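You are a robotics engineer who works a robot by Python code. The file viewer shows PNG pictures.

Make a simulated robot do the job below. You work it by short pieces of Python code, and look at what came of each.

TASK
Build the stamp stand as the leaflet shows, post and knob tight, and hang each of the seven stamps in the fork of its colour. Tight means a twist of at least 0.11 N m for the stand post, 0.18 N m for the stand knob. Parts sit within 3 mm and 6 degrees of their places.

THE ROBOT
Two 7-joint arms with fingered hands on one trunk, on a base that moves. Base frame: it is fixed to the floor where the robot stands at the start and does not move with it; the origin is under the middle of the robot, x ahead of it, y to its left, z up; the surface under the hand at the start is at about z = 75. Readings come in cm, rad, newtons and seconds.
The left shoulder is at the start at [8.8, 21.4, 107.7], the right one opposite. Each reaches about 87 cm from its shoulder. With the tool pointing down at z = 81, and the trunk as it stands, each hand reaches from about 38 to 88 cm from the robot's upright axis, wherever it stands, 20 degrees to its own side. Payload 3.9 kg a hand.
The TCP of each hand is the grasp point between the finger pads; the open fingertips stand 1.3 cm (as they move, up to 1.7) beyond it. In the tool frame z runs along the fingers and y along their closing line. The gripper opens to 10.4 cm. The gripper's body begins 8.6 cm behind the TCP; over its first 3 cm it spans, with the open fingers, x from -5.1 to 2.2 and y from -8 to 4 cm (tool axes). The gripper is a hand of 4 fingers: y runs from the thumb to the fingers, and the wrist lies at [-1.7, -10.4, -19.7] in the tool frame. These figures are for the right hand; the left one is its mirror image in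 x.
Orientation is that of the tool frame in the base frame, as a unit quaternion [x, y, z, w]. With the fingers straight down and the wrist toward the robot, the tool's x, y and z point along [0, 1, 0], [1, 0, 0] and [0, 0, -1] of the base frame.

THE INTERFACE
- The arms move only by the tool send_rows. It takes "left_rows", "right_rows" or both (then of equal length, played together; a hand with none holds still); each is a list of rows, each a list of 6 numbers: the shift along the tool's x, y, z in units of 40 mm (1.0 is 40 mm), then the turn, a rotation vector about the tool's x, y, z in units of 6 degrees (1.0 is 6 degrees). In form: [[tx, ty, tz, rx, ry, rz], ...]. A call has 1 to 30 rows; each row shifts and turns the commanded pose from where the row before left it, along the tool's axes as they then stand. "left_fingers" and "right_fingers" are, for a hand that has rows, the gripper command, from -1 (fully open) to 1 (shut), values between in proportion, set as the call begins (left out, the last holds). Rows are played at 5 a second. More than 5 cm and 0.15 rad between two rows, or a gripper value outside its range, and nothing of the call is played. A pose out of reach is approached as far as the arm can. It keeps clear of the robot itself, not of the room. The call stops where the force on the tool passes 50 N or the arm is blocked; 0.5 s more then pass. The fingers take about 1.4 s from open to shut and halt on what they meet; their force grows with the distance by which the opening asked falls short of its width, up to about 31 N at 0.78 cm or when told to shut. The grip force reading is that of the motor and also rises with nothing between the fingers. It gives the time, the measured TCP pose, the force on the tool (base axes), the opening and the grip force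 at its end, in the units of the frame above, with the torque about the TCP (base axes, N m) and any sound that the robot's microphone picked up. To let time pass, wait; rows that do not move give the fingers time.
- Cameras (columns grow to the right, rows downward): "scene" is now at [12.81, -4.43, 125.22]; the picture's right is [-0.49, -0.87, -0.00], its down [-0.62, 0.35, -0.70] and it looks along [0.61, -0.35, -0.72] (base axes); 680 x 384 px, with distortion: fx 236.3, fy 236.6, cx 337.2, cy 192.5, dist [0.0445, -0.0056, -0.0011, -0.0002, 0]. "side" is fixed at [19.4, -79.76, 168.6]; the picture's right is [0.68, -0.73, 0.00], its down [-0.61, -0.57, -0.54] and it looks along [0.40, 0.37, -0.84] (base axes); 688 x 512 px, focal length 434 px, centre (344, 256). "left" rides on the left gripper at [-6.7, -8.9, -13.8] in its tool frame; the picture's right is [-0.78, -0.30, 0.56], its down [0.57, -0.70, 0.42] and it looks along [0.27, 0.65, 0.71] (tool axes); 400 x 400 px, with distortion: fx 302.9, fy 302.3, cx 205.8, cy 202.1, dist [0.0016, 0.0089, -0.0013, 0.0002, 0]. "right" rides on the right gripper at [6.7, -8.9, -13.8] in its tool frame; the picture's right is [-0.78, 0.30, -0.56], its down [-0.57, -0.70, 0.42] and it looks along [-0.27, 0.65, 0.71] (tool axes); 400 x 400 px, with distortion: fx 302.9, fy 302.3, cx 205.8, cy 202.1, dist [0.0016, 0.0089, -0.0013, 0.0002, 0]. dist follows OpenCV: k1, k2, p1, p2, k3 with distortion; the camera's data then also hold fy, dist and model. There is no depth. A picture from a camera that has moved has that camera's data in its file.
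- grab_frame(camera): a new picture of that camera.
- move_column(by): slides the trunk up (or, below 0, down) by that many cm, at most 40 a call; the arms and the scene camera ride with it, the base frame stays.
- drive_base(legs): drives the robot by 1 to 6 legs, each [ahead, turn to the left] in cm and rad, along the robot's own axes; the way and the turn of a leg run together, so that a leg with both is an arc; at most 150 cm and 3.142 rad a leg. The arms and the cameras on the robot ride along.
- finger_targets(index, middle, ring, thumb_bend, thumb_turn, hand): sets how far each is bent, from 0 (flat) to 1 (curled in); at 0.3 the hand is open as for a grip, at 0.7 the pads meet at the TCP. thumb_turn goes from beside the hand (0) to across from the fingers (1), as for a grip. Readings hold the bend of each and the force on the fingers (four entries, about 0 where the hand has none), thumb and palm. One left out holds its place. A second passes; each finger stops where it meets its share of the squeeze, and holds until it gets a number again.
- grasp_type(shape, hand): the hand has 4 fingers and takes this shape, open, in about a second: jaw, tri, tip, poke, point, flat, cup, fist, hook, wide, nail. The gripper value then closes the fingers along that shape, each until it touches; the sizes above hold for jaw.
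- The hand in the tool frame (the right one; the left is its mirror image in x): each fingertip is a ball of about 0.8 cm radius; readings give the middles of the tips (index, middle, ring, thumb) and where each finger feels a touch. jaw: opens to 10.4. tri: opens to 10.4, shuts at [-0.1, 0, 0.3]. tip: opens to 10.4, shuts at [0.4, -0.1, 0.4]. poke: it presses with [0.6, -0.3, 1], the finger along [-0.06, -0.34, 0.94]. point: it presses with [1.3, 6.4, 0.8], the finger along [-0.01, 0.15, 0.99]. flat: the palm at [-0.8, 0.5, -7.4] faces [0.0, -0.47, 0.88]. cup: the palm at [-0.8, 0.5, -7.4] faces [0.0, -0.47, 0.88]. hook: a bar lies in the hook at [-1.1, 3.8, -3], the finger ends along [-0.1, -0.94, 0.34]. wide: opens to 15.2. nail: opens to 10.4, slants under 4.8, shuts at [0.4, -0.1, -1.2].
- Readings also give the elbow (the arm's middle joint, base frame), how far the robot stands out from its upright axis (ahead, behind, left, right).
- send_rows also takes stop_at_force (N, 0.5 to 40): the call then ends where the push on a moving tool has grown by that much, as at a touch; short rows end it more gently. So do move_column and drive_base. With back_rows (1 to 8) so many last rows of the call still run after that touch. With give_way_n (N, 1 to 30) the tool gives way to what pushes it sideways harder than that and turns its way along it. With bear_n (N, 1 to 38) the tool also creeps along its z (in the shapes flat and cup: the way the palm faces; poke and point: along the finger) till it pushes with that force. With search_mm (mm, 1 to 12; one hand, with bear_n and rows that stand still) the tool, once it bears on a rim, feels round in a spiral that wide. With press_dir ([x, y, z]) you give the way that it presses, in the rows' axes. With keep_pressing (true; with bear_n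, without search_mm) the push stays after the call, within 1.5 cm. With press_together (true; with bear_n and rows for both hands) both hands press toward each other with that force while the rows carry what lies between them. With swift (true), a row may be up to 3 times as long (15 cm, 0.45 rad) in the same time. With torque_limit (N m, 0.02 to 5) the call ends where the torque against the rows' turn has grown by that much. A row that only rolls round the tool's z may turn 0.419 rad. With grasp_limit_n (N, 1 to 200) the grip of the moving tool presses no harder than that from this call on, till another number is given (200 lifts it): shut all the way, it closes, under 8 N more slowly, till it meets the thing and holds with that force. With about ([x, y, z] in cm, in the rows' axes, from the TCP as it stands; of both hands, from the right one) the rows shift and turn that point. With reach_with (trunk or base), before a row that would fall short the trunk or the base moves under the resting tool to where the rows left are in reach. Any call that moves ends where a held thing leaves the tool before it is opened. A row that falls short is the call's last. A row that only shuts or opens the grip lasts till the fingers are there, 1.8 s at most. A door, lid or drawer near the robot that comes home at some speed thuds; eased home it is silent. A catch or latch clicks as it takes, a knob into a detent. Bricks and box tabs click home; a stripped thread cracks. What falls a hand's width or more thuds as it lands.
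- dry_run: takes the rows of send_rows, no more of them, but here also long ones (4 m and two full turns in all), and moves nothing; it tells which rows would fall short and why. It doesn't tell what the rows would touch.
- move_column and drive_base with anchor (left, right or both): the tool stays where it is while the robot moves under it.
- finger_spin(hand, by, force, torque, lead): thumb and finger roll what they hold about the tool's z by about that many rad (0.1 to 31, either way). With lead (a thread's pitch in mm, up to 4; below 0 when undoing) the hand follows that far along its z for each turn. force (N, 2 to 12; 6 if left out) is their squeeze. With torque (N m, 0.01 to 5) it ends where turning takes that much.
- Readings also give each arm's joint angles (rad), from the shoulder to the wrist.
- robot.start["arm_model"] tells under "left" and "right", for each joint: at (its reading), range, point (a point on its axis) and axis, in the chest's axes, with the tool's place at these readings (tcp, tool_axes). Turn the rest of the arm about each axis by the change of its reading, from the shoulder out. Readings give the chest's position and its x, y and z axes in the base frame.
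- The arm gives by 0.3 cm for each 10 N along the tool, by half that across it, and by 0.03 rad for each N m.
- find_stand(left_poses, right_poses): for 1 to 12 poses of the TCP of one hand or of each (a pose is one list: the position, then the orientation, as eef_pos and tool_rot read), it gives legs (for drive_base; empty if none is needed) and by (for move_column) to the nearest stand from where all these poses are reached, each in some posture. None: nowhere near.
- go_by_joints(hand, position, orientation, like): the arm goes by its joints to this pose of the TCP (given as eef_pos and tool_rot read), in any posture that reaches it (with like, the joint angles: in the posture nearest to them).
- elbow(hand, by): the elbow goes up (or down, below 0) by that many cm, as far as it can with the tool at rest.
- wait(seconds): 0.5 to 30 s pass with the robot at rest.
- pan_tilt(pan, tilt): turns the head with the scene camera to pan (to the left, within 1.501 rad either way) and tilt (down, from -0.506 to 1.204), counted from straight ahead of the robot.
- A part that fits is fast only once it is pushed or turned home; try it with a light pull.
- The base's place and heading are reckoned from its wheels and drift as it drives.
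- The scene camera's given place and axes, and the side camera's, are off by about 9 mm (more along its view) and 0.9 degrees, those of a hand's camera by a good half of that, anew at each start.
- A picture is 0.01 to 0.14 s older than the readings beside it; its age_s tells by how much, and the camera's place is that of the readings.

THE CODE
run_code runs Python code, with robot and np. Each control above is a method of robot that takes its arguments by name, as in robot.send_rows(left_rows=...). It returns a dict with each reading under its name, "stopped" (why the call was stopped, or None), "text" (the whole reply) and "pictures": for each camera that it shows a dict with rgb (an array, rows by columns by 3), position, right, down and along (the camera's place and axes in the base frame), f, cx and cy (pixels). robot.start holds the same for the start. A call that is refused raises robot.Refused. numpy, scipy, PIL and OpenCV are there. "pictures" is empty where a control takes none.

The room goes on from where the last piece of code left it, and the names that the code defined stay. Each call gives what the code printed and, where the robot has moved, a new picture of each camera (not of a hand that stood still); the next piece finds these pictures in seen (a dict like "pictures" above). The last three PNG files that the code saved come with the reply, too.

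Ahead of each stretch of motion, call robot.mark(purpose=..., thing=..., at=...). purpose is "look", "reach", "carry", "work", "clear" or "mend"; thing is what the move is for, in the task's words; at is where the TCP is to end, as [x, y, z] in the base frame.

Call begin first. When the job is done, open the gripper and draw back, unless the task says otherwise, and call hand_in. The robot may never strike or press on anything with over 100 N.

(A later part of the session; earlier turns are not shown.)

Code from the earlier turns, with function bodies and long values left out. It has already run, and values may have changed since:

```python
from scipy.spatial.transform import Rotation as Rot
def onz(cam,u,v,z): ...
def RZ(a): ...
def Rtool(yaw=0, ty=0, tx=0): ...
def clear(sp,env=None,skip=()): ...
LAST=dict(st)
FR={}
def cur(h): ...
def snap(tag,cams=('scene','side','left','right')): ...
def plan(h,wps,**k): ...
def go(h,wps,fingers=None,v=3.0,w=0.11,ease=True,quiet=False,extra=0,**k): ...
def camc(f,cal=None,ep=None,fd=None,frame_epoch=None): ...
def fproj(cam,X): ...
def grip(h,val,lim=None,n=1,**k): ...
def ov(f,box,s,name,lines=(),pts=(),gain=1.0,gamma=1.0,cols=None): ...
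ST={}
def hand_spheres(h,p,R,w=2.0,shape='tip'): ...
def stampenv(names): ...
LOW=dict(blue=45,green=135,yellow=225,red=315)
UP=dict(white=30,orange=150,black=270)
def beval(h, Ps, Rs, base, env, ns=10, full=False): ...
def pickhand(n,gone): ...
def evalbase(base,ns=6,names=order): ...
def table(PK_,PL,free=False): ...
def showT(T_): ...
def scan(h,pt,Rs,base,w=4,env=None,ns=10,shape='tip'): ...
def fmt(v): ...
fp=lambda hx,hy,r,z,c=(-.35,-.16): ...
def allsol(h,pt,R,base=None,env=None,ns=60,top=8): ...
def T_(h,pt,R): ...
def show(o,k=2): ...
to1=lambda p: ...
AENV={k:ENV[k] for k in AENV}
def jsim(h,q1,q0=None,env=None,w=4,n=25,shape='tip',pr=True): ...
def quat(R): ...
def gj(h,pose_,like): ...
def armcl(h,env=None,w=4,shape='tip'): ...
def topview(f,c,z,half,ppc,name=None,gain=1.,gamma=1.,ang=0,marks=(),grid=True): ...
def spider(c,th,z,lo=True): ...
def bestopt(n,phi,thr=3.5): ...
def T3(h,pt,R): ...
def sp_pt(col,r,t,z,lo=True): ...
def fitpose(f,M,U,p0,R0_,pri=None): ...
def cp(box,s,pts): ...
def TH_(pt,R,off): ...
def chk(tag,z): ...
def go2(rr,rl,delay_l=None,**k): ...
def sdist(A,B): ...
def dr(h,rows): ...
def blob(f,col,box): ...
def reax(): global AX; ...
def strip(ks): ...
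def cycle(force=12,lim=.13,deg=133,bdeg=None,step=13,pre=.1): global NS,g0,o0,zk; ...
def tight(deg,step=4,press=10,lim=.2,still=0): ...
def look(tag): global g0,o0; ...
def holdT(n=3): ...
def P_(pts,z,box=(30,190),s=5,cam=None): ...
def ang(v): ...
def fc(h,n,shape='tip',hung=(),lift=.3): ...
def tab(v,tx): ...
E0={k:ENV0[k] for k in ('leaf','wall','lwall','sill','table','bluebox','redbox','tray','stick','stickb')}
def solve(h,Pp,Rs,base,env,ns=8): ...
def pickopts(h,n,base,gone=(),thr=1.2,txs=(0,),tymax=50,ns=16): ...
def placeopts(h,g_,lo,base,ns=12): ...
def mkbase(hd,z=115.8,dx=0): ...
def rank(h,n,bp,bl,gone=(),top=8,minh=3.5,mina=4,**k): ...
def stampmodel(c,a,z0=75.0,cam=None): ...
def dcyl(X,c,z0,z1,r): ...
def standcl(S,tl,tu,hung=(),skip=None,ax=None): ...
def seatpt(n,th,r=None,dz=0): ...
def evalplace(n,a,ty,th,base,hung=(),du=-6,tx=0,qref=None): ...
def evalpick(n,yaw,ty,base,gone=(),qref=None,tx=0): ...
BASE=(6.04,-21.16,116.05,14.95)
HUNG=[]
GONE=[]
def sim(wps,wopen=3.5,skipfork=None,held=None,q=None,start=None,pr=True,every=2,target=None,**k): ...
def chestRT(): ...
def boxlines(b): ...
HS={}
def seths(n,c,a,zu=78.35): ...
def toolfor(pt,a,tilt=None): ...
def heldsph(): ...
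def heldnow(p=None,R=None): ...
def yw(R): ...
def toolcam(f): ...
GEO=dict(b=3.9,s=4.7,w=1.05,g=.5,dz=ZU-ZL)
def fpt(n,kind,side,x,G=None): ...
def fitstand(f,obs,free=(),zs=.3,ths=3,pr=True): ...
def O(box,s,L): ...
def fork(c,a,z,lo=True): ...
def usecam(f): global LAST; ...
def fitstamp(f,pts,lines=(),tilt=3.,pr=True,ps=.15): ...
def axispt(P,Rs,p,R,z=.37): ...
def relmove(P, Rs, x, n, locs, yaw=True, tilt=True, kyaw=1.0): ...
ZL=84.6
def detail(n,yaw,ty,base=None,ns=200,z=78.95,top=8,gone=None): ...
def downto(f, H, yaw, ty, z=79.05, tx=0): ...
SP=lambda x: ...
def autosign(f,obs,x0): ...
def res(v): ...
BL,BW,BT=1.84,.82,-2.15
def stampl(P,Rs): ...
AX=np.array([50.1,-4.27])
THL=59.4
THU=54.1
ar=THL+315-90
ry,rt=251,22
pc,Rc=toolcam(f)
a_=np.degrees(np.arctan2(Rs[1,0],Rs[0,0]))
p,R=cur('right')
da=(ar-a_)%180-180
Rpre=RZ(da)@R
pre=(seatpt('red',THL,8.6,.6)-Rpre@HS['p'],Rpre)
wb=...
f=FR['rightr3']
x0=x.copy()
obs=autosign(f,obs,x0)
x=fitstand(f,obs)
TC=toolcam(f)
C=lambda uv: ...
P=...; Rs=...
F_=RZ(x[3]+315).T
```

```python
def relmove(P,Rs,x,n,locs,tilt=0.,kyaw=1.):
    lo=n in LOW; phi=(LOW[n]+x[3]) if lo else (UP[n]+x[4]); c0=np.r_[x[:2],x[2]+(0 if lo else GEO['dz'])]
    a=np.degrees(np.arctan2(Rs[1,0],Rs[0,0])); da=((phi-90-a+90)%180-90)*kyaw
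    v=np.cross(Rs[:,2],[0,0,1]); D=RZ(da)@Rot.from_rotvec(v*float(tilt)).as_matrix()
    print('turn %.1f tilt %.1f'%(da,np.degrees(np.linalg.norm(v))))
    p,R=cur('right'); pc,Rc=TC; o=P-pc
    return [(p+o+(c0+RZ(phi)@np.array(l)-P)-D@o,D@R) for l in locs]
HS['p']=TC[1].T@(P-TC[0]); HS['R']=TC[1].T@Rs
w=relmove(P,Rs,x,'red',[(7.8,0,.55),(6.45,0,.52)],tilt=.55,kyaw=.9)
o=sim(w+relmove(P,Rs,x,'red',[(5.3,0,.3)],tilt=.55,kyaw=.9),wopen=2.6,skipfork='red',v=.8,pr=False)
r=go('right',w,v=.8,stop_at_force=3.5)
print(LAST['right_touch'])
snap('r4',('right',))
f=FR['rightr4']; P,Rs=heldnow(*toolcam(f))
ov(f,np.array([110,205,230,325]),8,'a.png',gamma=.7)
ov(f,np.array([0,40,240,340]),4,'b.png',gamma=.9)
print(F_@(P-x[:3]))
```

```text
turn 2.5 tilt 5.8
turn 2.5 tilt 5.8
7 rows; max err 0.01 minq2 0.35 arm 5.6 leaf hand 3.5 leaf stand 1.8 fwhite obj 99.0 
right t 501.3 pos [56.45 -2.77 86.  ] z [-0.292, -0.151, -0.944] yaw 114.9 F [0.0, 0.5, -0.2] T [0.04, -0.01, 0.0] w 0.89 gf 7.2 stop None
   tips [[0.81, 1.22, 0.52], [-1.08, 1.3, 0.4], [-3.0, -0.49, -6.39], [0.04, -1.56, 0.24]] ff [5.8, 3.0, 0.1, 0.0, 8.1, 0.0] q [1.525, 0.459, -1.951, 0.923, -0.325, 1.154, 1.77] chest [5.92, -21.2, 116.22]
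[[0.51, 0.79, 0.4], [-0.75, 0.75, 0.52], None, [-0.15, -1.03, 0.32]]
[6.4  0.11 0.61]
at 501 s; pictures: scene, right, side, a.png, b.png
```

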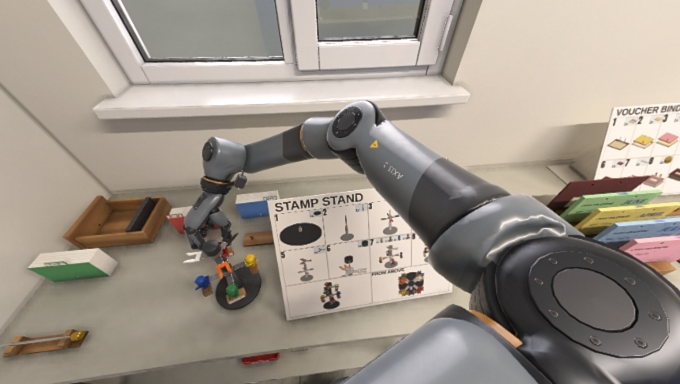

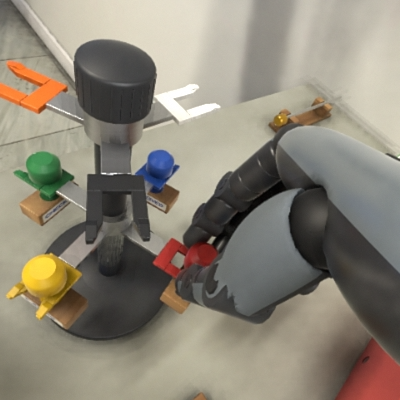

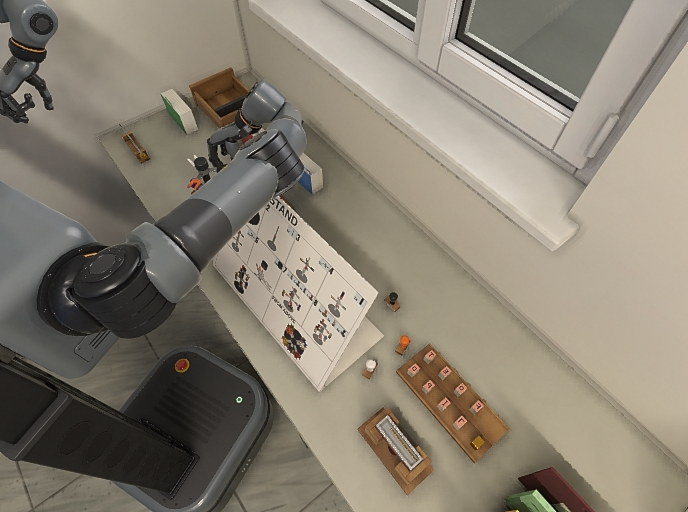

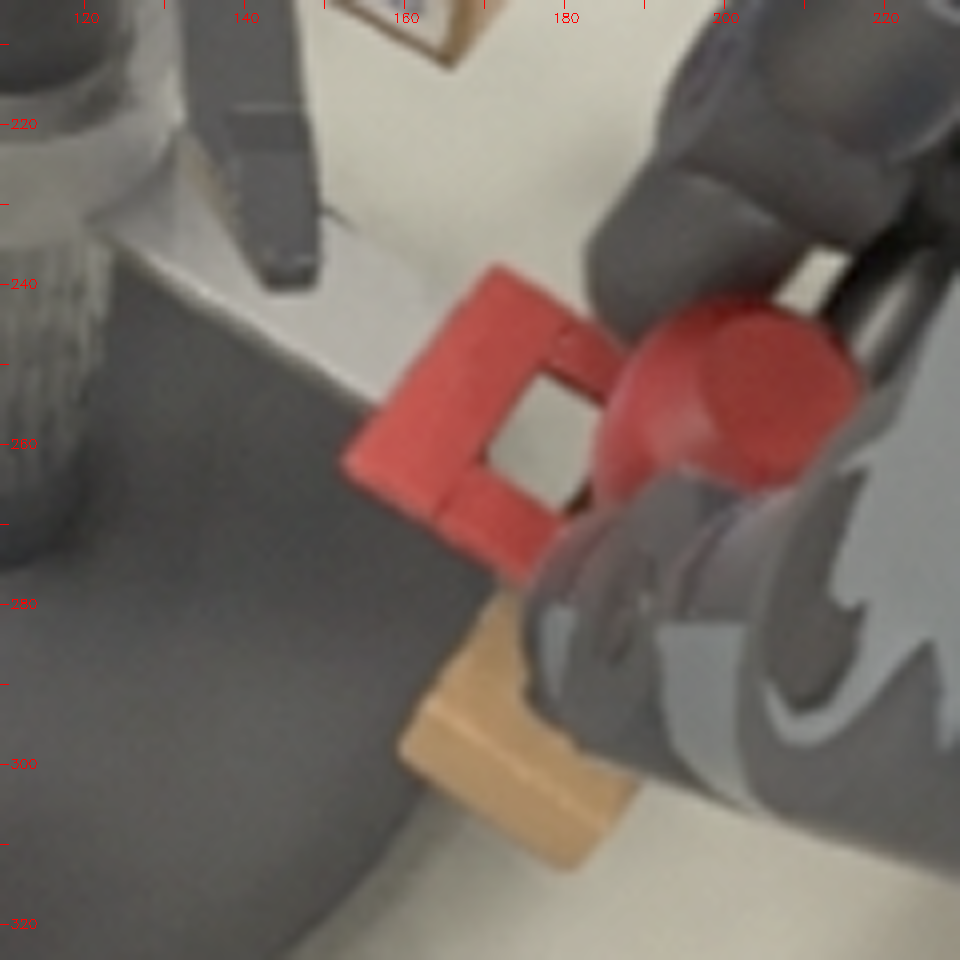

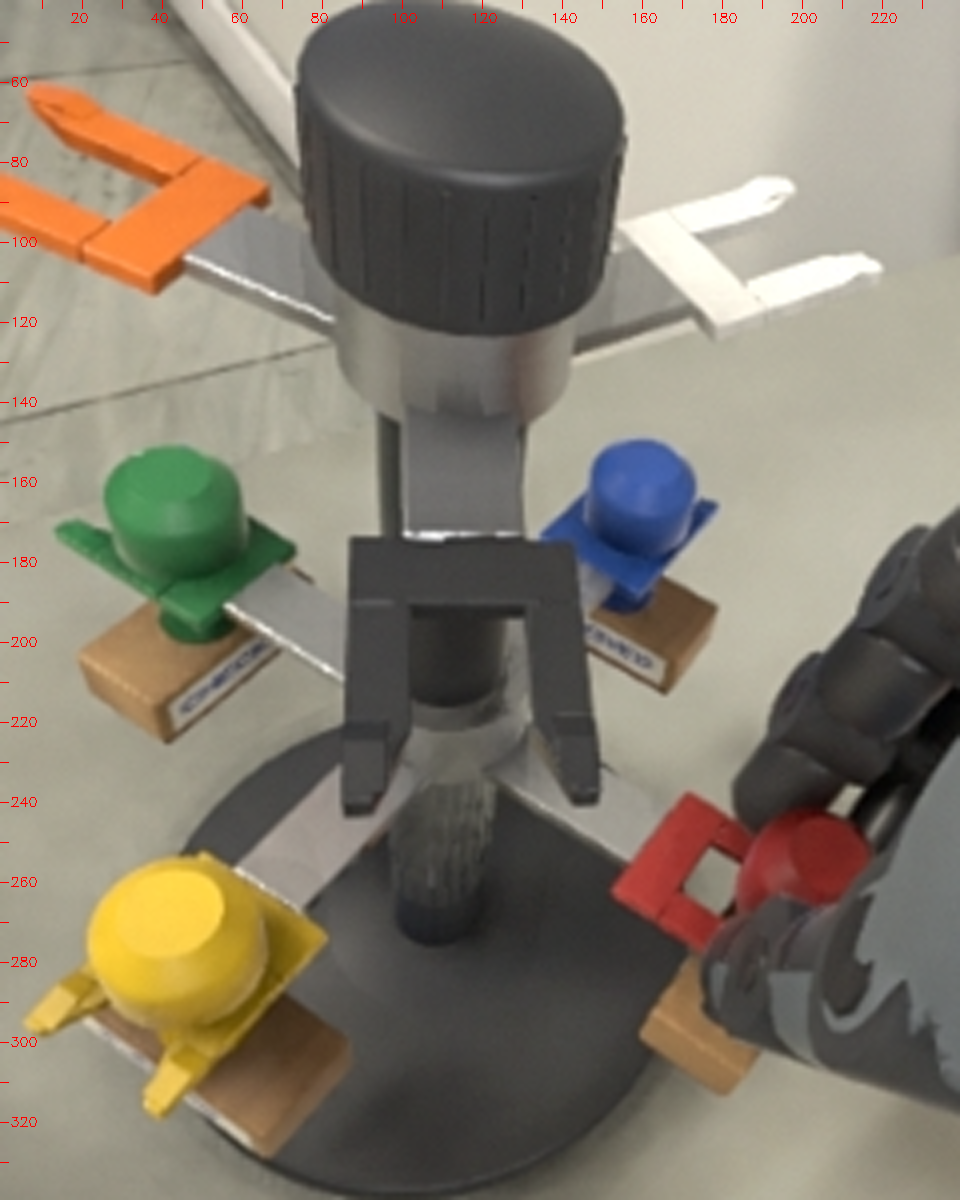

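```python
obs=O((110,205),8,[('red','b',1,(497,262)),('red','b',-1,(341,460)),('red','s',1,(580,317)),('red','s',-1,(437,516)),('red','sg',-1,(481,461)),('red','sg',1,(543,363))])
obs+=O((0,40),4,[('black','b',1,(573,541)),('black','b',-1,(351,538)),('black','s',1,(582,605)),('black','s',-1,(349,603)),('white','b',1,(622,223)),('white','b',-1,(716,328)),('white','s',1,(668,209)),('blue','b',1,(541,537)),('blue','b',-1,(641,592)),('yellow','b',1,(328,937)),('yellow','b',1,(203,851)),('orange','b',1,(269,186)),('orange','b',1,(154,279)),('orange','s',1,(203,156)),('orange','s',1,(81,246)),('green','b',1,(296,546)),('green','b',1,(199,618))])
obs=autosign(f,obs,x); x=fitstand(f,obs); TC=toolcam(f); F_=RZ(x[3]+315).T
P,Rs=fitstamp(f,[((0,0,1.75),C((778,391))),((BL,-BW,-3.35),C((396,749))),((BL,BW,-3.35),C((568,874))),((BL,-BW,BT),C((424,703))),((BL,BW,BT),C((602,830)))],[((-BL,-BW,BT),(BL,-BW,BT),C((585,485)))],ps=.08,tilt=5)
loc=F_@(P-x[:3]); print(loc,F_@Rs[:,2],F_@Rs[:,0])
HS['p']=TC[1].T@(P-TC[0]); HS['R']=TC[1].T@Rs
if abs(loc[1])<.25 and .3<loc[2]<.8:
    w=relmove(P,Rs,x,'red',[(5.75,0,.47),(5.3,0,.3)],kyaw=.8)
    r=go('right',w,v=.5,stop_at_force=3.5)
    print(LAST['right_touch'])
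    snap('r5',('right',))
    f=FR['rightr5']; P,Rs=heldnow(*toolcam(f))
    ov(f,np.array([110,205,230,325]),8,'a.png',gamma=.7)
    ov(f,np.array([0,60,240,340]),4,'b.png',gamma=.9)
    print(F_@(P-x[:3]))
```

```text
x [50.2  -4.54 84.69 59.35 54.1 ] sd [0.01 0.01 0.02 0.13 0.11] res [-0.6 -0.4  0.3 -0.5 -0.3 -0.6 -0.4 -0.2 -1.1 -0.1 -0.  -0.3  1.2  0.7  0.1  0.1  0.6  0.8  0.1  0.9 -0.5  0.2  1.6 -0.1  0.8  0.3 -0.6 -0.9 -1.   0.5 -1.1
 -1.2 -0.6 -0.2  0.6 -0.3 -0.7 -0.2  0.9 -0.1 -0.5  0.1  0.1 -0.6 -0.5  0.8]
dP [ 0.   -0.02  0.04] dR [-0.2  0.3 -1.1] sd [0.02 0.04 0.07] [0.5 0.5 0.7] res [-0.1 -0.2  1.1  1.1 -1.6 -1.2  1.3  0.8 -0.9 -0.6  0.2]
[6.46 0.09 0.51] [0.05 0.01 1.  ] [-0.02 -1.    0.01]
turn 1.1 tilt 3.0
right t 502.7 pos [55.83 -2.87 86.16] z [-0.289, -0.151, -0.945] yaw 115.6 F [-0.2, -0.1, 0.9] T [0.0, -0.03, -0.01] w 0.85 gf 7.4 stop stopped in row 4 (right hand): the force on the tool changed by as much as was asked; the commanded pose now lies on the row's line, as far along as the tool got
   tips [[0.81, 1.22, 0.52], [-1.08, 1.3, 0.4], [-3.0, -0.49, -6.39], [0.0, -1.62, 0.34]] ff [5.2, 3.7, 0.0, 0.0, 7.6, 0.1] q [1.529, 0.475, -1.946, 0.956, -0.335, 1.145, 1.765] chest [5.93, -21.2, 116.21]
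[[0.57, 0.72, 0.39], [-0.85, 0.8, 0.6], None, [0.03, -0.99, 0.23]]
[5.98 0.08 0.47]
at 503 s; pictures: scene, right, side, a.png, b.png
```

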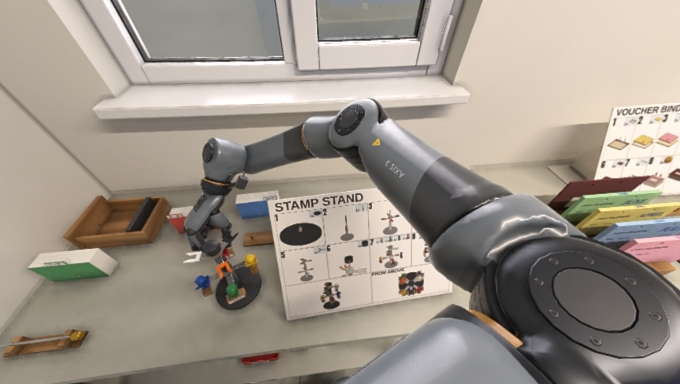

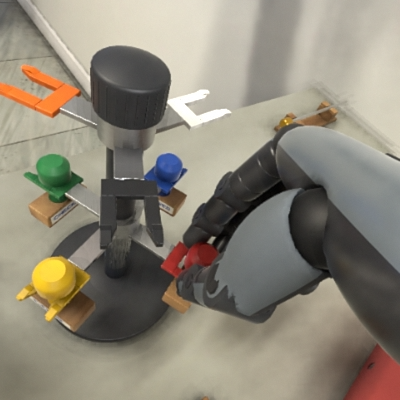

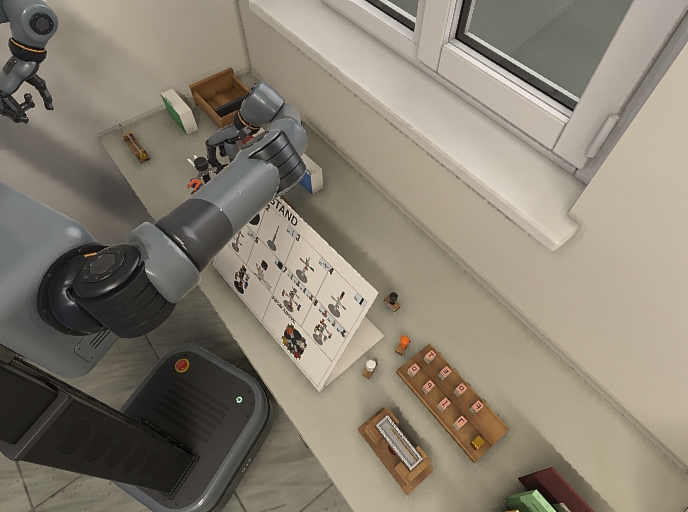

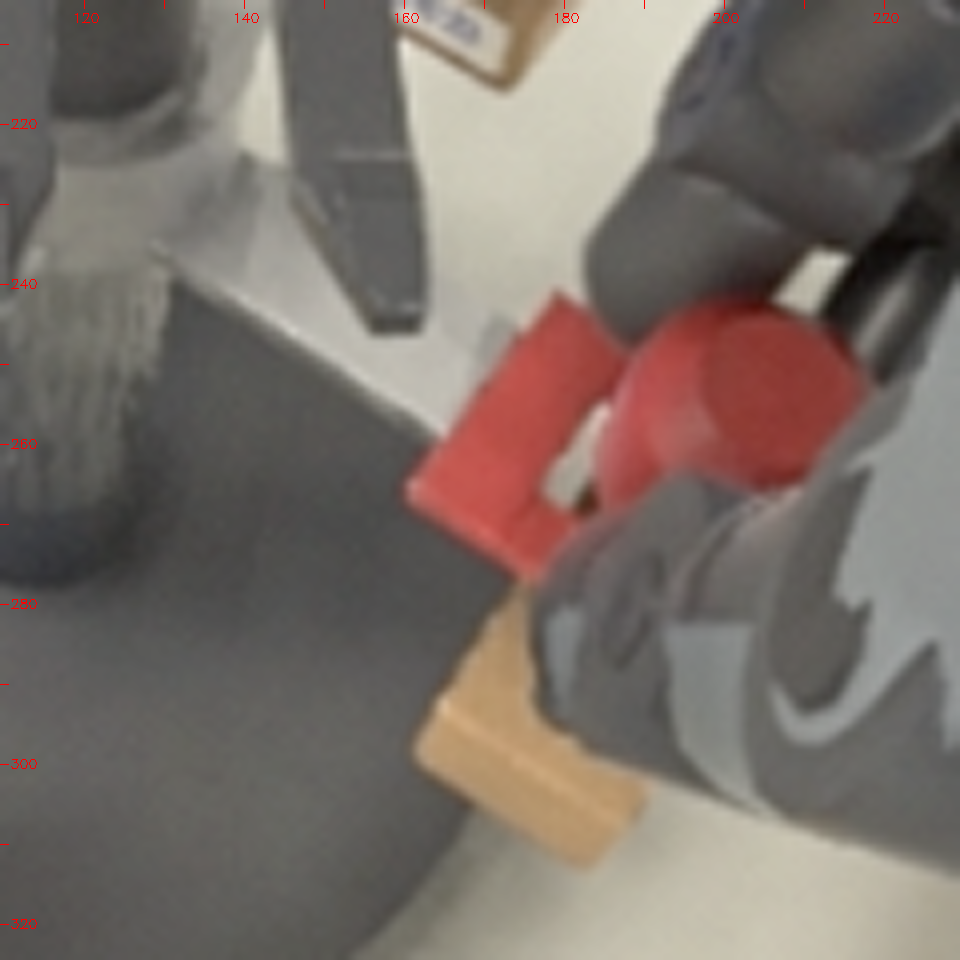

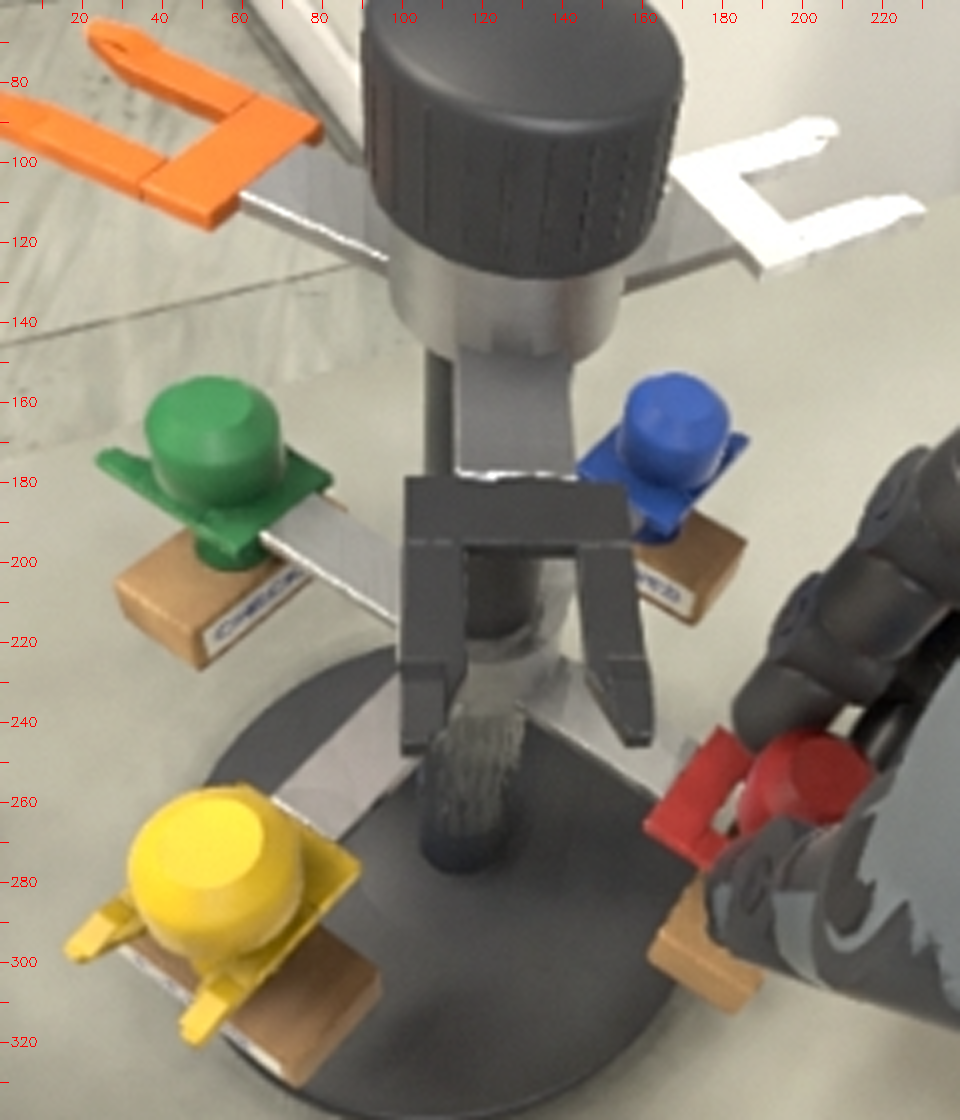

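```python
obs=O((110,205),8,[('red','b',1,(558,288)),('red','b',-1,(406,490)),('red','s',-1,(502,543)),('red','sg',-1,(540,493))])
obs+=O((0,60),4,[('black','b',1,(623,482)),('black','b',-1,(407,478)),('black','s',1,(633,546)),('black','s',-1,(405,544)),('white','b',1,(669,164)),('white','b',-1,(762,268)),('blue','b',1,(579,466)),('blue','b',-1,(672,525)),('yellow','b',1,(362,868)),('yellow','b',1,(243,783)),('orange','b',1,(323,124)),('orange','b',1,(210,215)),('orange','s',1,(255,93)),('orange','s',1,(140,184)),('green','b',1,(333,478)),('green','b',1,(239,548))])
obs=autosign(f,obs,x); x=fitstand(f,obs); TC=toolcam(f); F_=RZ(x[3]+315).T
P,Rs=fitstamp(f,[((0,0,1.75),C((780,391))),((BL,-BW,-3.35),C((411,750))),((BL,BW,-3.35),C((587,871))),((BL,-BW,BT),C((438,703))),((BL,BW,BT),C((617,828)))],[((-BL,-BW,BT),(BL,-BW,BT),C((592,490)))],ps=.08,tilt=5)
loc=F_@(P-x[:3]); print(loc,F_@Rs[:,2],F_@Rs[:,0])
print([ (F_@(TC[0]+TC[1]@np.array(t)-x[:3])).round(2) for t in LAST['right_fingertips']])
print([ (F_@(TC[0]+TC[1]@np.array(t)-x[:3])).round(2) for t in LAST['right_touch'] if t])
print(LAST['text'][-900:])
```

```text
x [50.25 -4.45 84.6  59.41 54.1 ] sd [0.01 0.01 0.02 0.14 0.12] res [-0.2 -0.   0.4 -0.7 -0.4  0.1 -0.4 -0.4  1.3  0.7 -0.2 -0.1  0.6  0.9  0.   0.5 -0.6 -0.1  1.6  0.1 -1.7 -0.  -0.7  0.6 -0.5 -1.2 -1.  -0.8  0.5 -0.3 -0.4
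  0.2  1.6  0.2 -0.5 -0.1 -0.  -1.  -0.9  0.6]
dP [0.04 0.03 0.05] dR [ 1.4 -0.7  0.4] sd [0.02 0.04 0.07] [0.5 0.5 0.7] res [-0.1 -0.3  1.4  0.8 -1.9 -1.1  1.2  1.1 -0.9 -0.5  0.1]
[5.95 0.02 0.6 ] [ 0.03 -0.01  1.  ] [-0.   -1.   -0.01]
[array([4.74, 1.13, 1.27]), array([6.51, 1.56, 0.77]), array([10.8 ,  0.65,  6.57]), array([ 6.1 , -1.49,  1.21])]
[array([5.1 , 0.69, 1.32]), array([6.33, 1.01, 0.66]), array([ 5.98, -0.87,  1.31])]
_shape: tri
right_bend: [0.66, 0.66, 1.0, 0.66, 1.0]
right_finger forces: [5.2, 3.7, 0.0, 0.0, 7.6, 0.1]
right_fingertips: [[0.81, 1.22, 0.52], [-1.08, 1.3, 0.4], [-3.0, -0.49, -6.39], [0.0, -1.62, 0.34]]
right_touch: [[0.57, 0.72, 0.39], [-0.85, 0.8, 0.6], -, [0.03, -0.99, 0.23]]
right_joint angles: [1.529, 0.475, -1.946, 0.956, -0.335, 1.145, 1.765]
right_elbow: [48.69, -35.36, 116.68]
right joints allow a turn about the tool's z of: [1.222, -0.349]
trunk travel left (down, up): [-61.6, 32.4]
robot x, y, heading: [5.96, -20.93, 0.261]
stands out: [68.3, 24.2, 55.5, 32.6]
chest position: [5.93, -21.2, 116.21]
chest axes: [[0.967, 0.2549, -0.0003], [-0.2549, 0.967, -0.0002], [0.0002, 0.0003, 1.0]]
head pan, tilt: [-0.517, 0.798]
stopped in row 4 (right hand): the force on the tool changed by as much as was asked; the commanded pose now lies on the row's line, as far along as the tool got
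at 503 s; pictures: none, as the robot has not moved
```

```python
HS['p']=TC[1].T@(P-TC[0]); HS['R']=TC[1].T@Rs
w=relmove(P,Rs,x,'red',[(5.65,0.03,.66),(5.3,0.02,.52)],kyaw=0)
r=go('right',w,v=.3,stop_at_force=4)
print(LAST['right_touch'])
snap('r6',('right',))
f=FR['rightr6']; P,Rs=heldnow(*toolcam(f))
ov(f,np.array([110,205,230,325]),8,'a.png',gamma=.7)
ov(f,np.array([0,60,240,340]),4,'b.png',gamma=.9)
print(F_@(P-x[:3]))
```

```text
turn 0.0 tilt 2.0
right t 504.0 pos [55.2  -3.14 86.06] z [-0.288, -0.15, -0.946] yaw 115.6 F [0.4, 0.1, -0.4] T [0.01, -0.01, 0.0] w 0.91 gf 4.8 stop None
   tips [[0.81, 1.22, 0.52], [-1.08, 1.3, 0.4], [-3.0, -0.49, -6.39], [0.0, -1.62, 0.34]] ff [4.7, 2.4, 0.1, 0.0, 6.4, 0.0] q [1.532, 0.492, -1.944, 0.998, -0.344, 1.122, 1.775] chest [5.92, -21.21, 116.22]
[[0.51, 0.7, 0.44], [-0.86, 0.85, 0.49], None, [-0.07, -0.89, 0.22]]
[ 5.21 -0.09  0.51]
at 504 s; pictures: scene, right, side, a.png, b.png
```

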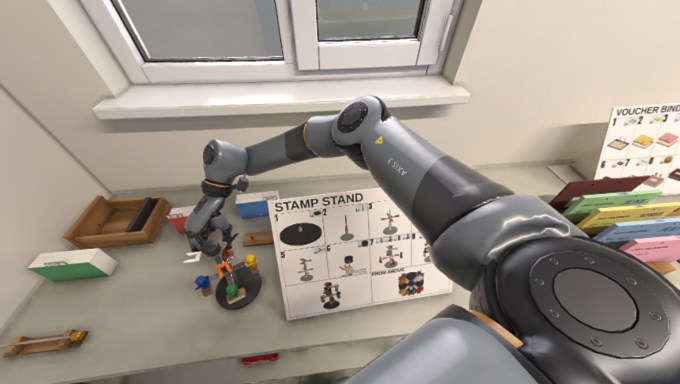

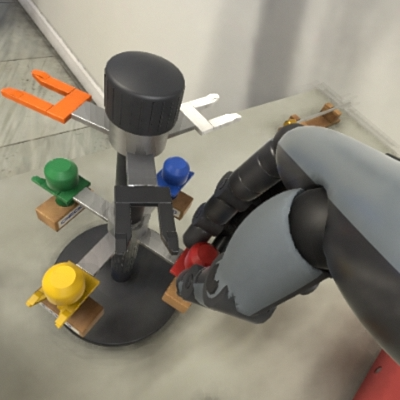

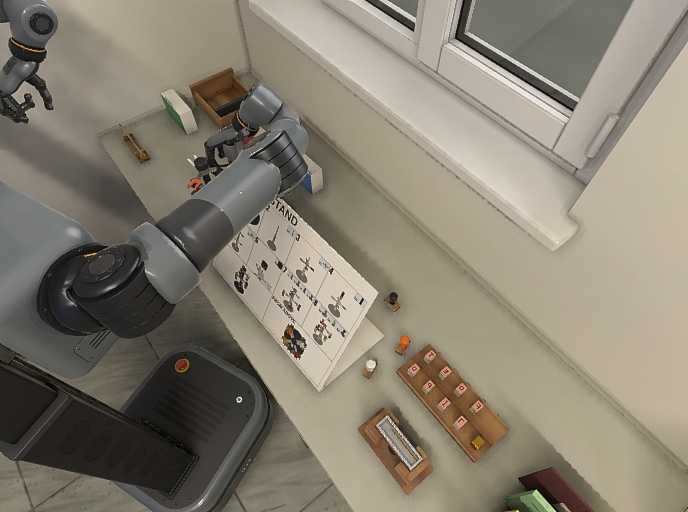

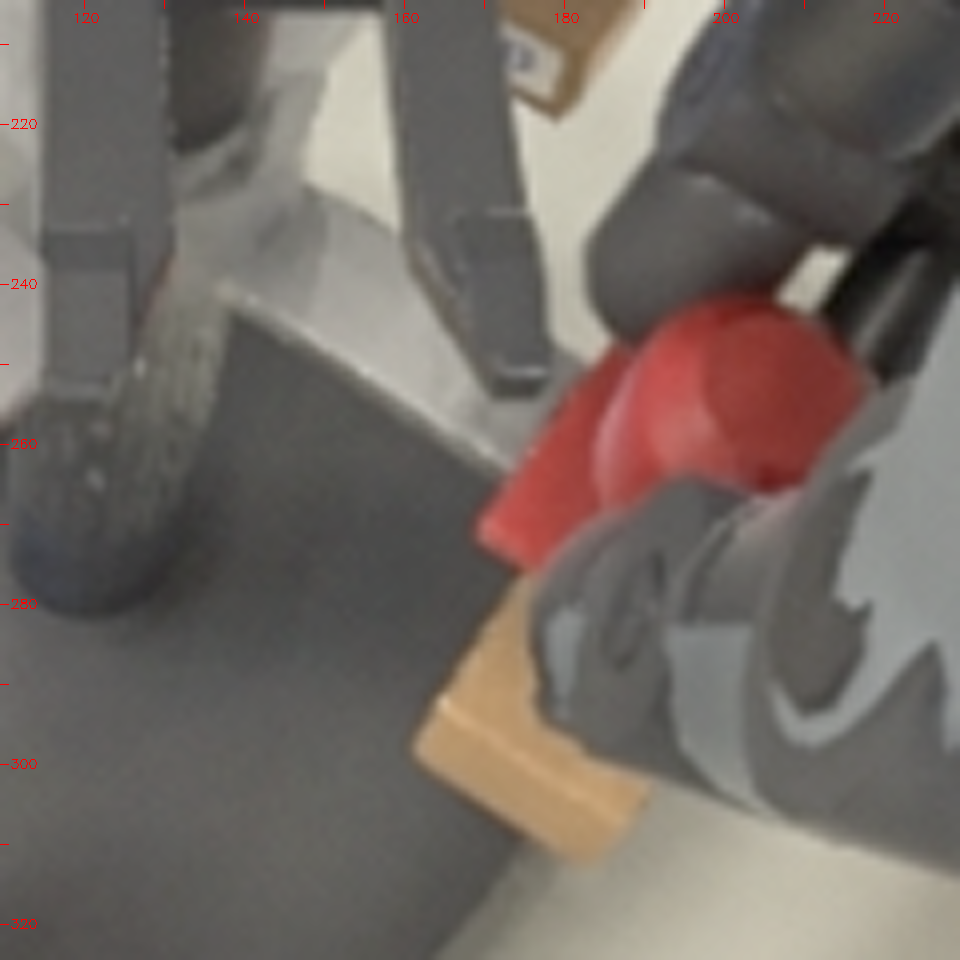

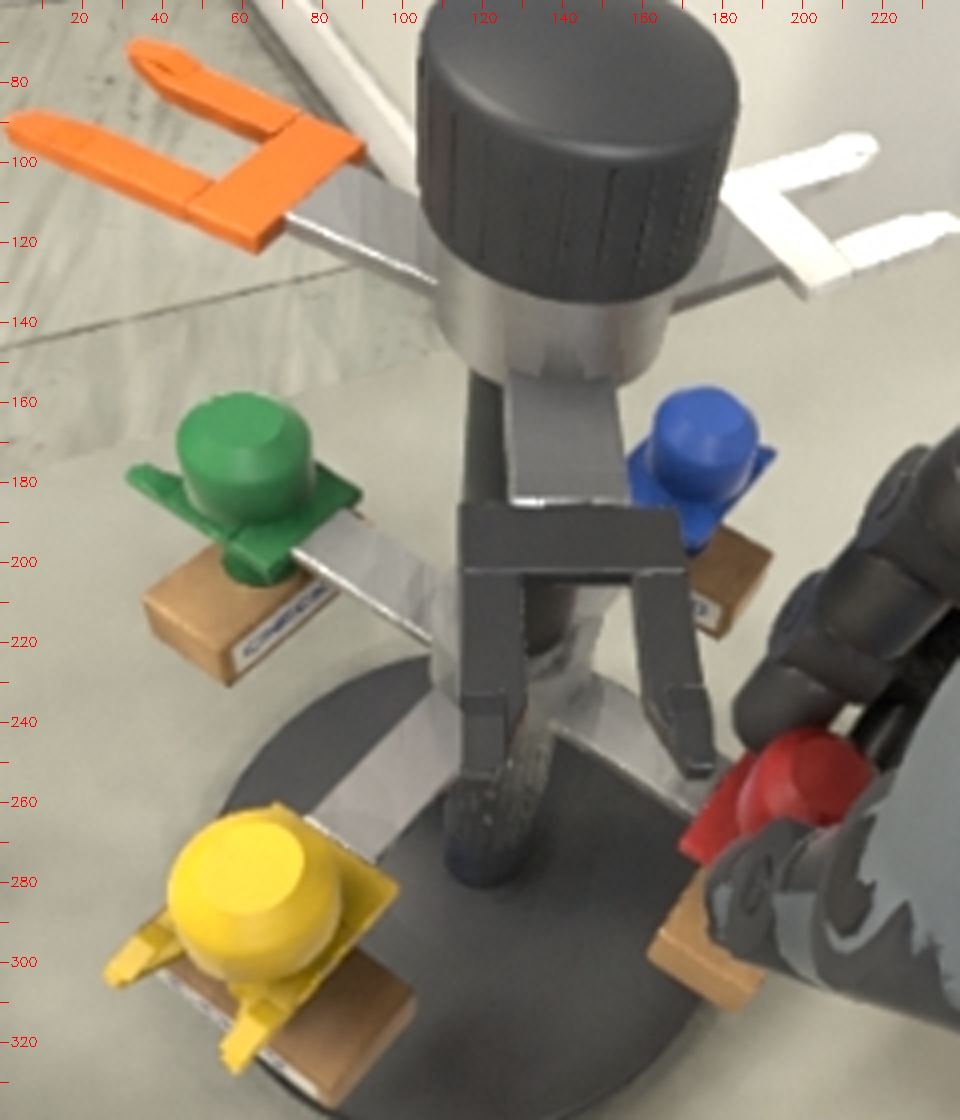

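```python
obs=O((110,205),8,[('red','b',-1,(476,528))])
obs+=O((0,60),4,[('black','b',1,(676,510)),('black','b',-1,(461,502)),('black','s',1,(687,573)),('black','s',-1,(464,570)),('white','b',-1,(810,290)),('yellow','b',1,(400,886)),('yellow','b',1,(276,801)),('orange','b',1,(367,143)),('orange','b',1,(257,239)),('orange','s',1,(303,113)),('orange','s',1,(186,206)),('green','b',1,(363,493)),('green','b',1,(270,572))])
obs=autosign(f,obs,x); x=fitstand(f,obs); TC=toolcam(f); F_=RZ(x[3]+315).T
loc=F_@(P-x[:3]); print(loc)
if abs(loc[1])<.15 and 5.15<loc[0]<5.42 and loc[2]<.62:
    p,R=cur('right'); robot.mark(purpose='clear',thing='red stamp',at=[float(v) for v in p+[3.5,1,4]])
    r=grip('right',.5,n=3); snap('r7',('right',)); f=FR['rightr7']; ov(f,np.array([140,225,230,330]),8,'a.png',gamma=.7)
    HUNG.append('red')
```

```text
x [50.11 -4.53 84.52 59.85 54.05] sd [0.02 0.01 0.02 0.21 0.13] res [ 0.5 -1.6  0.9  0.2 -0.3  0.7  0.5  1.  -0.8  1.2  0.3 -0.3 -0.3 -0.9 -0.1 -0.4  0.4  0.  -0.2  0.   0.5  0.2 -0.1  0.1 -0.6 -1.1 -1.  -1.2]
[ 5.37 -0.09  0.59]
right t 505.7 pos [55.2  -3.13 86.07] z [-0.288, -0.15, -0.946] yaw 115.5 F [0.7, -0.8, 0.7] T [-0.03, -0.01, -0.02] w 2.61 gf 0.0 stop None
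   tips [[0.86, 1.96, 0.41], [-1.11, 1.98, 0.34], [-2.99, -0.75, -5.44], [-0.02, -2.21, 0.32]] ff [0.0, 0.1, 0.0, 0.0, 0.1, 0.0] q [1.532, 0.492, -1.944, 0.998, -0.344, 1.124, 1.775] chest [5.92, -21.21, 116.22]
at 506 s; pictures: scene, right, side, a.png
```

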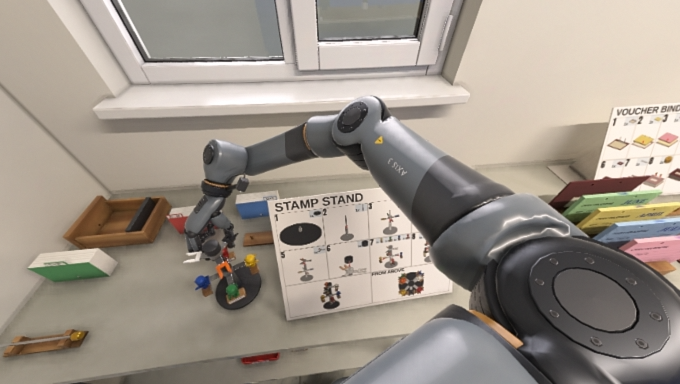

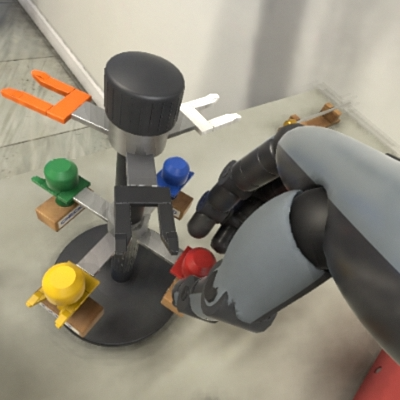

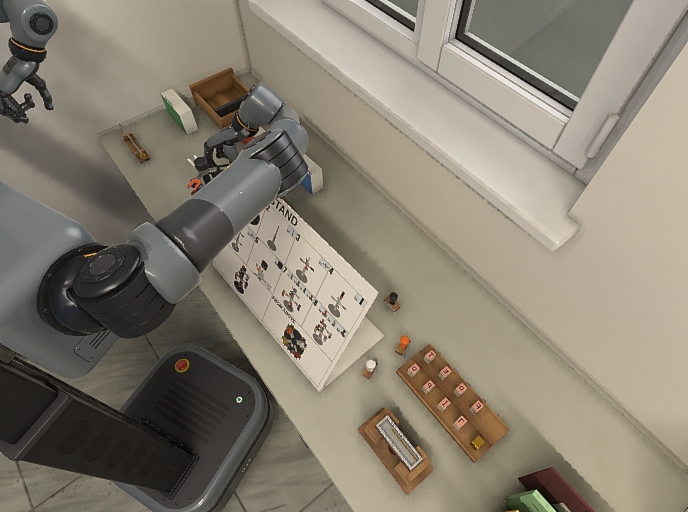

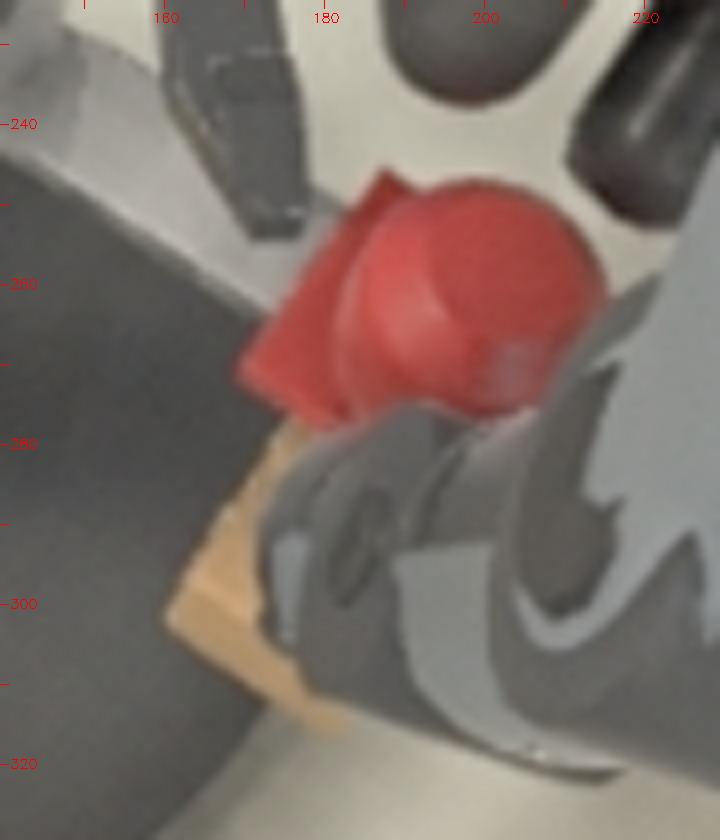

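```python
AX=np.array([50.15,-4.4]); THL=59.5; THU=54.1
c=camc(f); print('red cap',F_@(onz(c,*cp((140,225),8,[(508,273)])[0],x[2]+1.75)-x[:3]))
def ev(n,a,ty,hung,gone,tx=0):
    phi=UP[n]+THU; R=Rtool(phi+a,ty,tx); cs=[];ce=[]
    for r_,w_ in ((4.33,1.2),(4.33,2.7),(5.8,1.2),(7.5,1.2)):
        S=hand_spheres('right',T3('right',seatpt(n,THU,r_,1.1),R)[0],R,w_,'tri'); cs.append(standcl(S,THL,THU,hung,n)); ce.append(clear(S,E0))
    P=np.array([T3('right',seatpt(n,THU,r_,1.1),R)[0] for r_ in (4.33,7.7)])
    cl,Q=beval('right',P,np.array([R,R]),BASE,AENV,24,full=True); cl[Q[...,1]<-.05]=-99
    s='%s a %3d ty %3d | place yaw %3d st %.1f env %.1f arm %.1f'%(n,a,ty,(phi+a)%360,min(cs)[0],min(ce)[0],min(cl[0].max(),cl[1].max()))
    y0=(ST[n][1]+a-90)%180; env={**E0,**stampenv([m for m in ST if m!=n and m not in gone])}
    for yaw in (y0,y0+180):
        R=Rtool(yaw,ty,tx); P=np.array([T3('right',np.r_[ST[n][0][:2],z],R)[0] for z in (79.05,82)])
        hc=min(clear(hand_spheres('right',p_,R,3.1,'tri'),env,skip=('table',)) for p_ in P)
        cl,Q=beval('right',P,np.array([R,R]),BASE,AENV,24,full=True); cl[Q[...,1]<-.05]=-99
        s+=' | pick %3d hand %4.1f %-7s arm %5.1f'%(yaw,*hc,min(cl[0].max(),cl[1].max()))
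    if min(cs)[0]>.7 and min(ce)[0]>1.2: print(s)
for n in ('black','orange','white'):
    for ty in (-15,0,12):
        for a in range(0,360,20): ev(n,a,ty,HUNG,GONE)
```

```text
red cap [ 5.39 -0.2   1.75]
black a  80 ty -15 | place yaw  44 st 1.6 env 4.2 arm 9.3 | pick  70 hand  0.2 leaf    arm   2.0 | pick 250 hand  5.1 orangeh arm   5.0
black a 100 ty -15 | place yaw  64 st 1.2 env 2.7 arm 7.8 | pick  90 hand  5.1 leaf    arm   5.7 | pick 270 hand  5.6 orangeh arm   6.1
black a 260 ty -15 | place yaw 224 st 1.1 env 3.3 arm 13.1 | pick  70 hand  0.2 leaf    arm   2.0 | pick 250 hand  5.1 orangeh arm   5.3
black a 280 ty -15 | place yaw 244 st 1.5 env 4.1 arm 12.7 | pick  90 hand  5.1 leaf    arm   5.7 | pick 270 hand  5.6 orangeh arm   6.1
black a 300 ty -15 | place yaw 264 st 1.6 env 4.4 arm 17.0 | pick 110 hand  6.2 orangeh arm   7.6 | pick 290 hand  4.7 leaf    arm   4.8
black a 320 ty -15 | place yaw 284 st 0.9 env 4.2 arm 16.6 | pick 130 hand  6.2 sill    arm   6.2 | pick 310 hand  1.0 leaf    arm   1.1
black a  60 ty   0 | place yaw  24 st 1.2 env 3.1 arm 8.7 | pick  50 hand -1.3 leaf    arm   3.3 | pick 230 hand  5.0 orangeh arm   4.6
black a  80 ty   0 | place yaw  44 st 1.8 env 2.1 arm 7.6 | pick  70 hand  2.0 leaf    arm   6.8 | pick 250 hand  4.9 orangeh arm   7.1
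black a 100 ty   0 | place yaw  64 st 1.2 env 2.1 arm 7.0 | pick  90 hand  5.9 orangeh arm   7.3 | pick 270 hand  3.3 leaf    arm   3.4
black a 300 ty   0 | place yaw 264 st 1.0 env 4.1 arm 16.7 | pick 110 hand  5.1 sill    arm   5.3 | pick 290 hand -0.0 leaf    arm   0.1
black a 100 ty  12 | place yaw  64 st 1.2 env 1.8 arm 6.3 | pick  90 hand  4.6 sill    arm   4.7 | pick 270 hand -0.8 leaf    arm  -0.7
orange a  80 ty -15 | place yaw 284 st 1.6 env 6.0 arm 16.6 | pick 179 hand  0.9 tray    arm   6.1 | pick 359 hand -2.4 leaf    arm  -1.2
orange a 100 ty -15 | place yaw 304 st 1.2 env 6.5 arm 17.7 | pick  19 hand -0.0 leaf    arm   1.8 | pick 199 hand  0.2 tray    arm   6.0
orange a 260 ty -15 | place yaw 104 st 1.1 env 6.6 arm 9.4 | pick 179 hand  0.9 tray    arm   6.1 | pick 359 hand -2.4 leaf    arm  -1.2
orange a 280 ty -15 | place yaw 124 st 1.5 env 5.4 arm 7.6 | pick  19 hand -0.0 leaf    arm   1.8 | pick 199 hand  0.2 tray    arm   6.0
orange a 300 ty -15 | place yaw 144 st 1.6 env 4.8 arm 6.9 | pick  39 hand  0.8 tray    arm   4.9 | pick 219 hand -0.2 tray    arm   6.4
orange a 320 ty -15 | place yaw 164 st 0.9 env 2.6 arm 7.2 | pick  59 hand  0.4 tray    arm   7.8 | pick 239 hand -0.4 tray    arm   7.0
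orange a  60 ty   0 | place yaw 264 st 1.2 env 6.2 arm 18.1 | pick 159 hand  1.9 tray    arm   6.3 | pick 339 hand -2.5 leaf    arm  -0.3
orange a  80 ty   0 | place yaw 284 st 1.8 env 6.2 arm 16.5 | pick 179 hand  1.2 tray    arm   6.7 | pick 359 hand -1.6 leaf    arm   2.8
orange a 100 ty   0 | place yaw 304 st 1.2 env 6.1 arm 16.6 | pick  19 hand  0.7 leaf    arm   5.8 | pick 199 hand  0.4 tray    arm   7.1
orange a 300 ty   0 | place yaw 144 st 1.0 env 5.7 arm 7.9 | pick  39 hand  0.8 tray    arm   8.3 | pick 219 hand  0.0 tray    arm   6.2
orange a  60 ty  12 | place yaw 264 st 1.4 env 6.6 arm 16.9 | pick 159 hand  1.9 tray    arm   5.7 | pick 339 hand -2.6 leaf    arm   3.5
orange a  80 ty  12 | place yaw 284 st 1.8 env 6.3 arm 17.2 | pick 179 hand  1.3 tray    arm   6.7 | pick 359 hand -0.5 leaf    arm   6.6
orange a 100 ty  12 | place yaw 304 st 1.2 env 5.9 arm 13.9 | pick  19 hand  1.3 tray    arm   8.9 | pick 199 hand  0.6 tray    arm   6.0
white a  80 ty -15 | place yaw 164 st 1.6 env 4.7 arm 12.0 | pick   2 hand -1.4 leaf    arm   6.4 | pick 182 hand  1.1 leaf    arm   4.3
white a 100 ty -15 | place yaw 184 st 1.2 env 8.8 arm 14.8 | pick  22 hand -1.4 leaf    arm   7.6 | pick 202 hand  1.4 leaf    arm   2.6
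white a 260 ty -15 | place yaw 344 st 1.1 env 12.8 arm 18.0 | pick   2 hand -1.4 leaf    arm   6.4 | pick 182 hand  1.1 leaf    arm   4.3
white a 280 ty -15 | place yaw   4 st 1.5 env 13.7 arm 15.4 | pick  22 hand -1.4 leaf    arm   7.6 | pick 202 hand  1.4 leaf    arm   2.6
white a 300 ty -15 | place yaw  24 st 1.6 env 14.1 arm 17.7 | pick  42 hand -1.1 leaf    arm   8.7 | pick 222 hand  0.2 leaf    arm   1.1
white a 320 ty -15 | place yaw  44 st 0.9 env 13.5 arm 16.5 | pick  62 hand -1.1 leaf    arm   9.6 | pick 242 hand -1.4 leaf    arm  -1.3
white a  60 ty   0 | place yaw 144 st 1.2 env 6.7 arm 13.3 | pick 162 hand -1.3 leaf    arm   3.2 | pick 342 hand  0.7 leaf    arm   6.6
white a  80 ty   0 | place yaw 164 st 1.8 env 9.0 arm 14.8 | pick   2 hand  1.2 leaf    arm   7.7 | pick 182 hand -1.2 leaf    arm   1.6
white a 100 ty   0 | place yaw 184 st 1.2 env 12.4 arm 13.9 | pick  22 hand  1.1 leaf    arm   8.7 | pick 202 hand -1.5 leaf    arm  -0.1
white a 300 ty   0 | place yaw  24 st 1.0 env 12.0 arm 14.0 | pick  42 hand  0.8 leaf    arm   9.4 | pick 222 hand -2.8 leaf    arm  -2.7
white a  60 ty  12 | place yaw 144 st 1.4 env 9.6 arm 15.6 | pick 162 hand -1.1 leaf    arm   2.8 | pick 342 hand  1.6 tray    arm   8.5
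white a  80 ty  12 | place yaw 164 st 1.8 env 12.3 arm 13.7 | pick   2 hand  1.8 tray    arm   9.7 | pick 182 hand -2.0 leaf    arm   1.0
white a 100 ty  12 | place yaw 184 st 1.2 env 14.5 arm -99.0 | pick  22 hand  2.2 tray    arm  10.2 | pick 202 hand -2.2 leaf    arm  -2.0
at 506 s; pictures: none, as the robot has not moved
```

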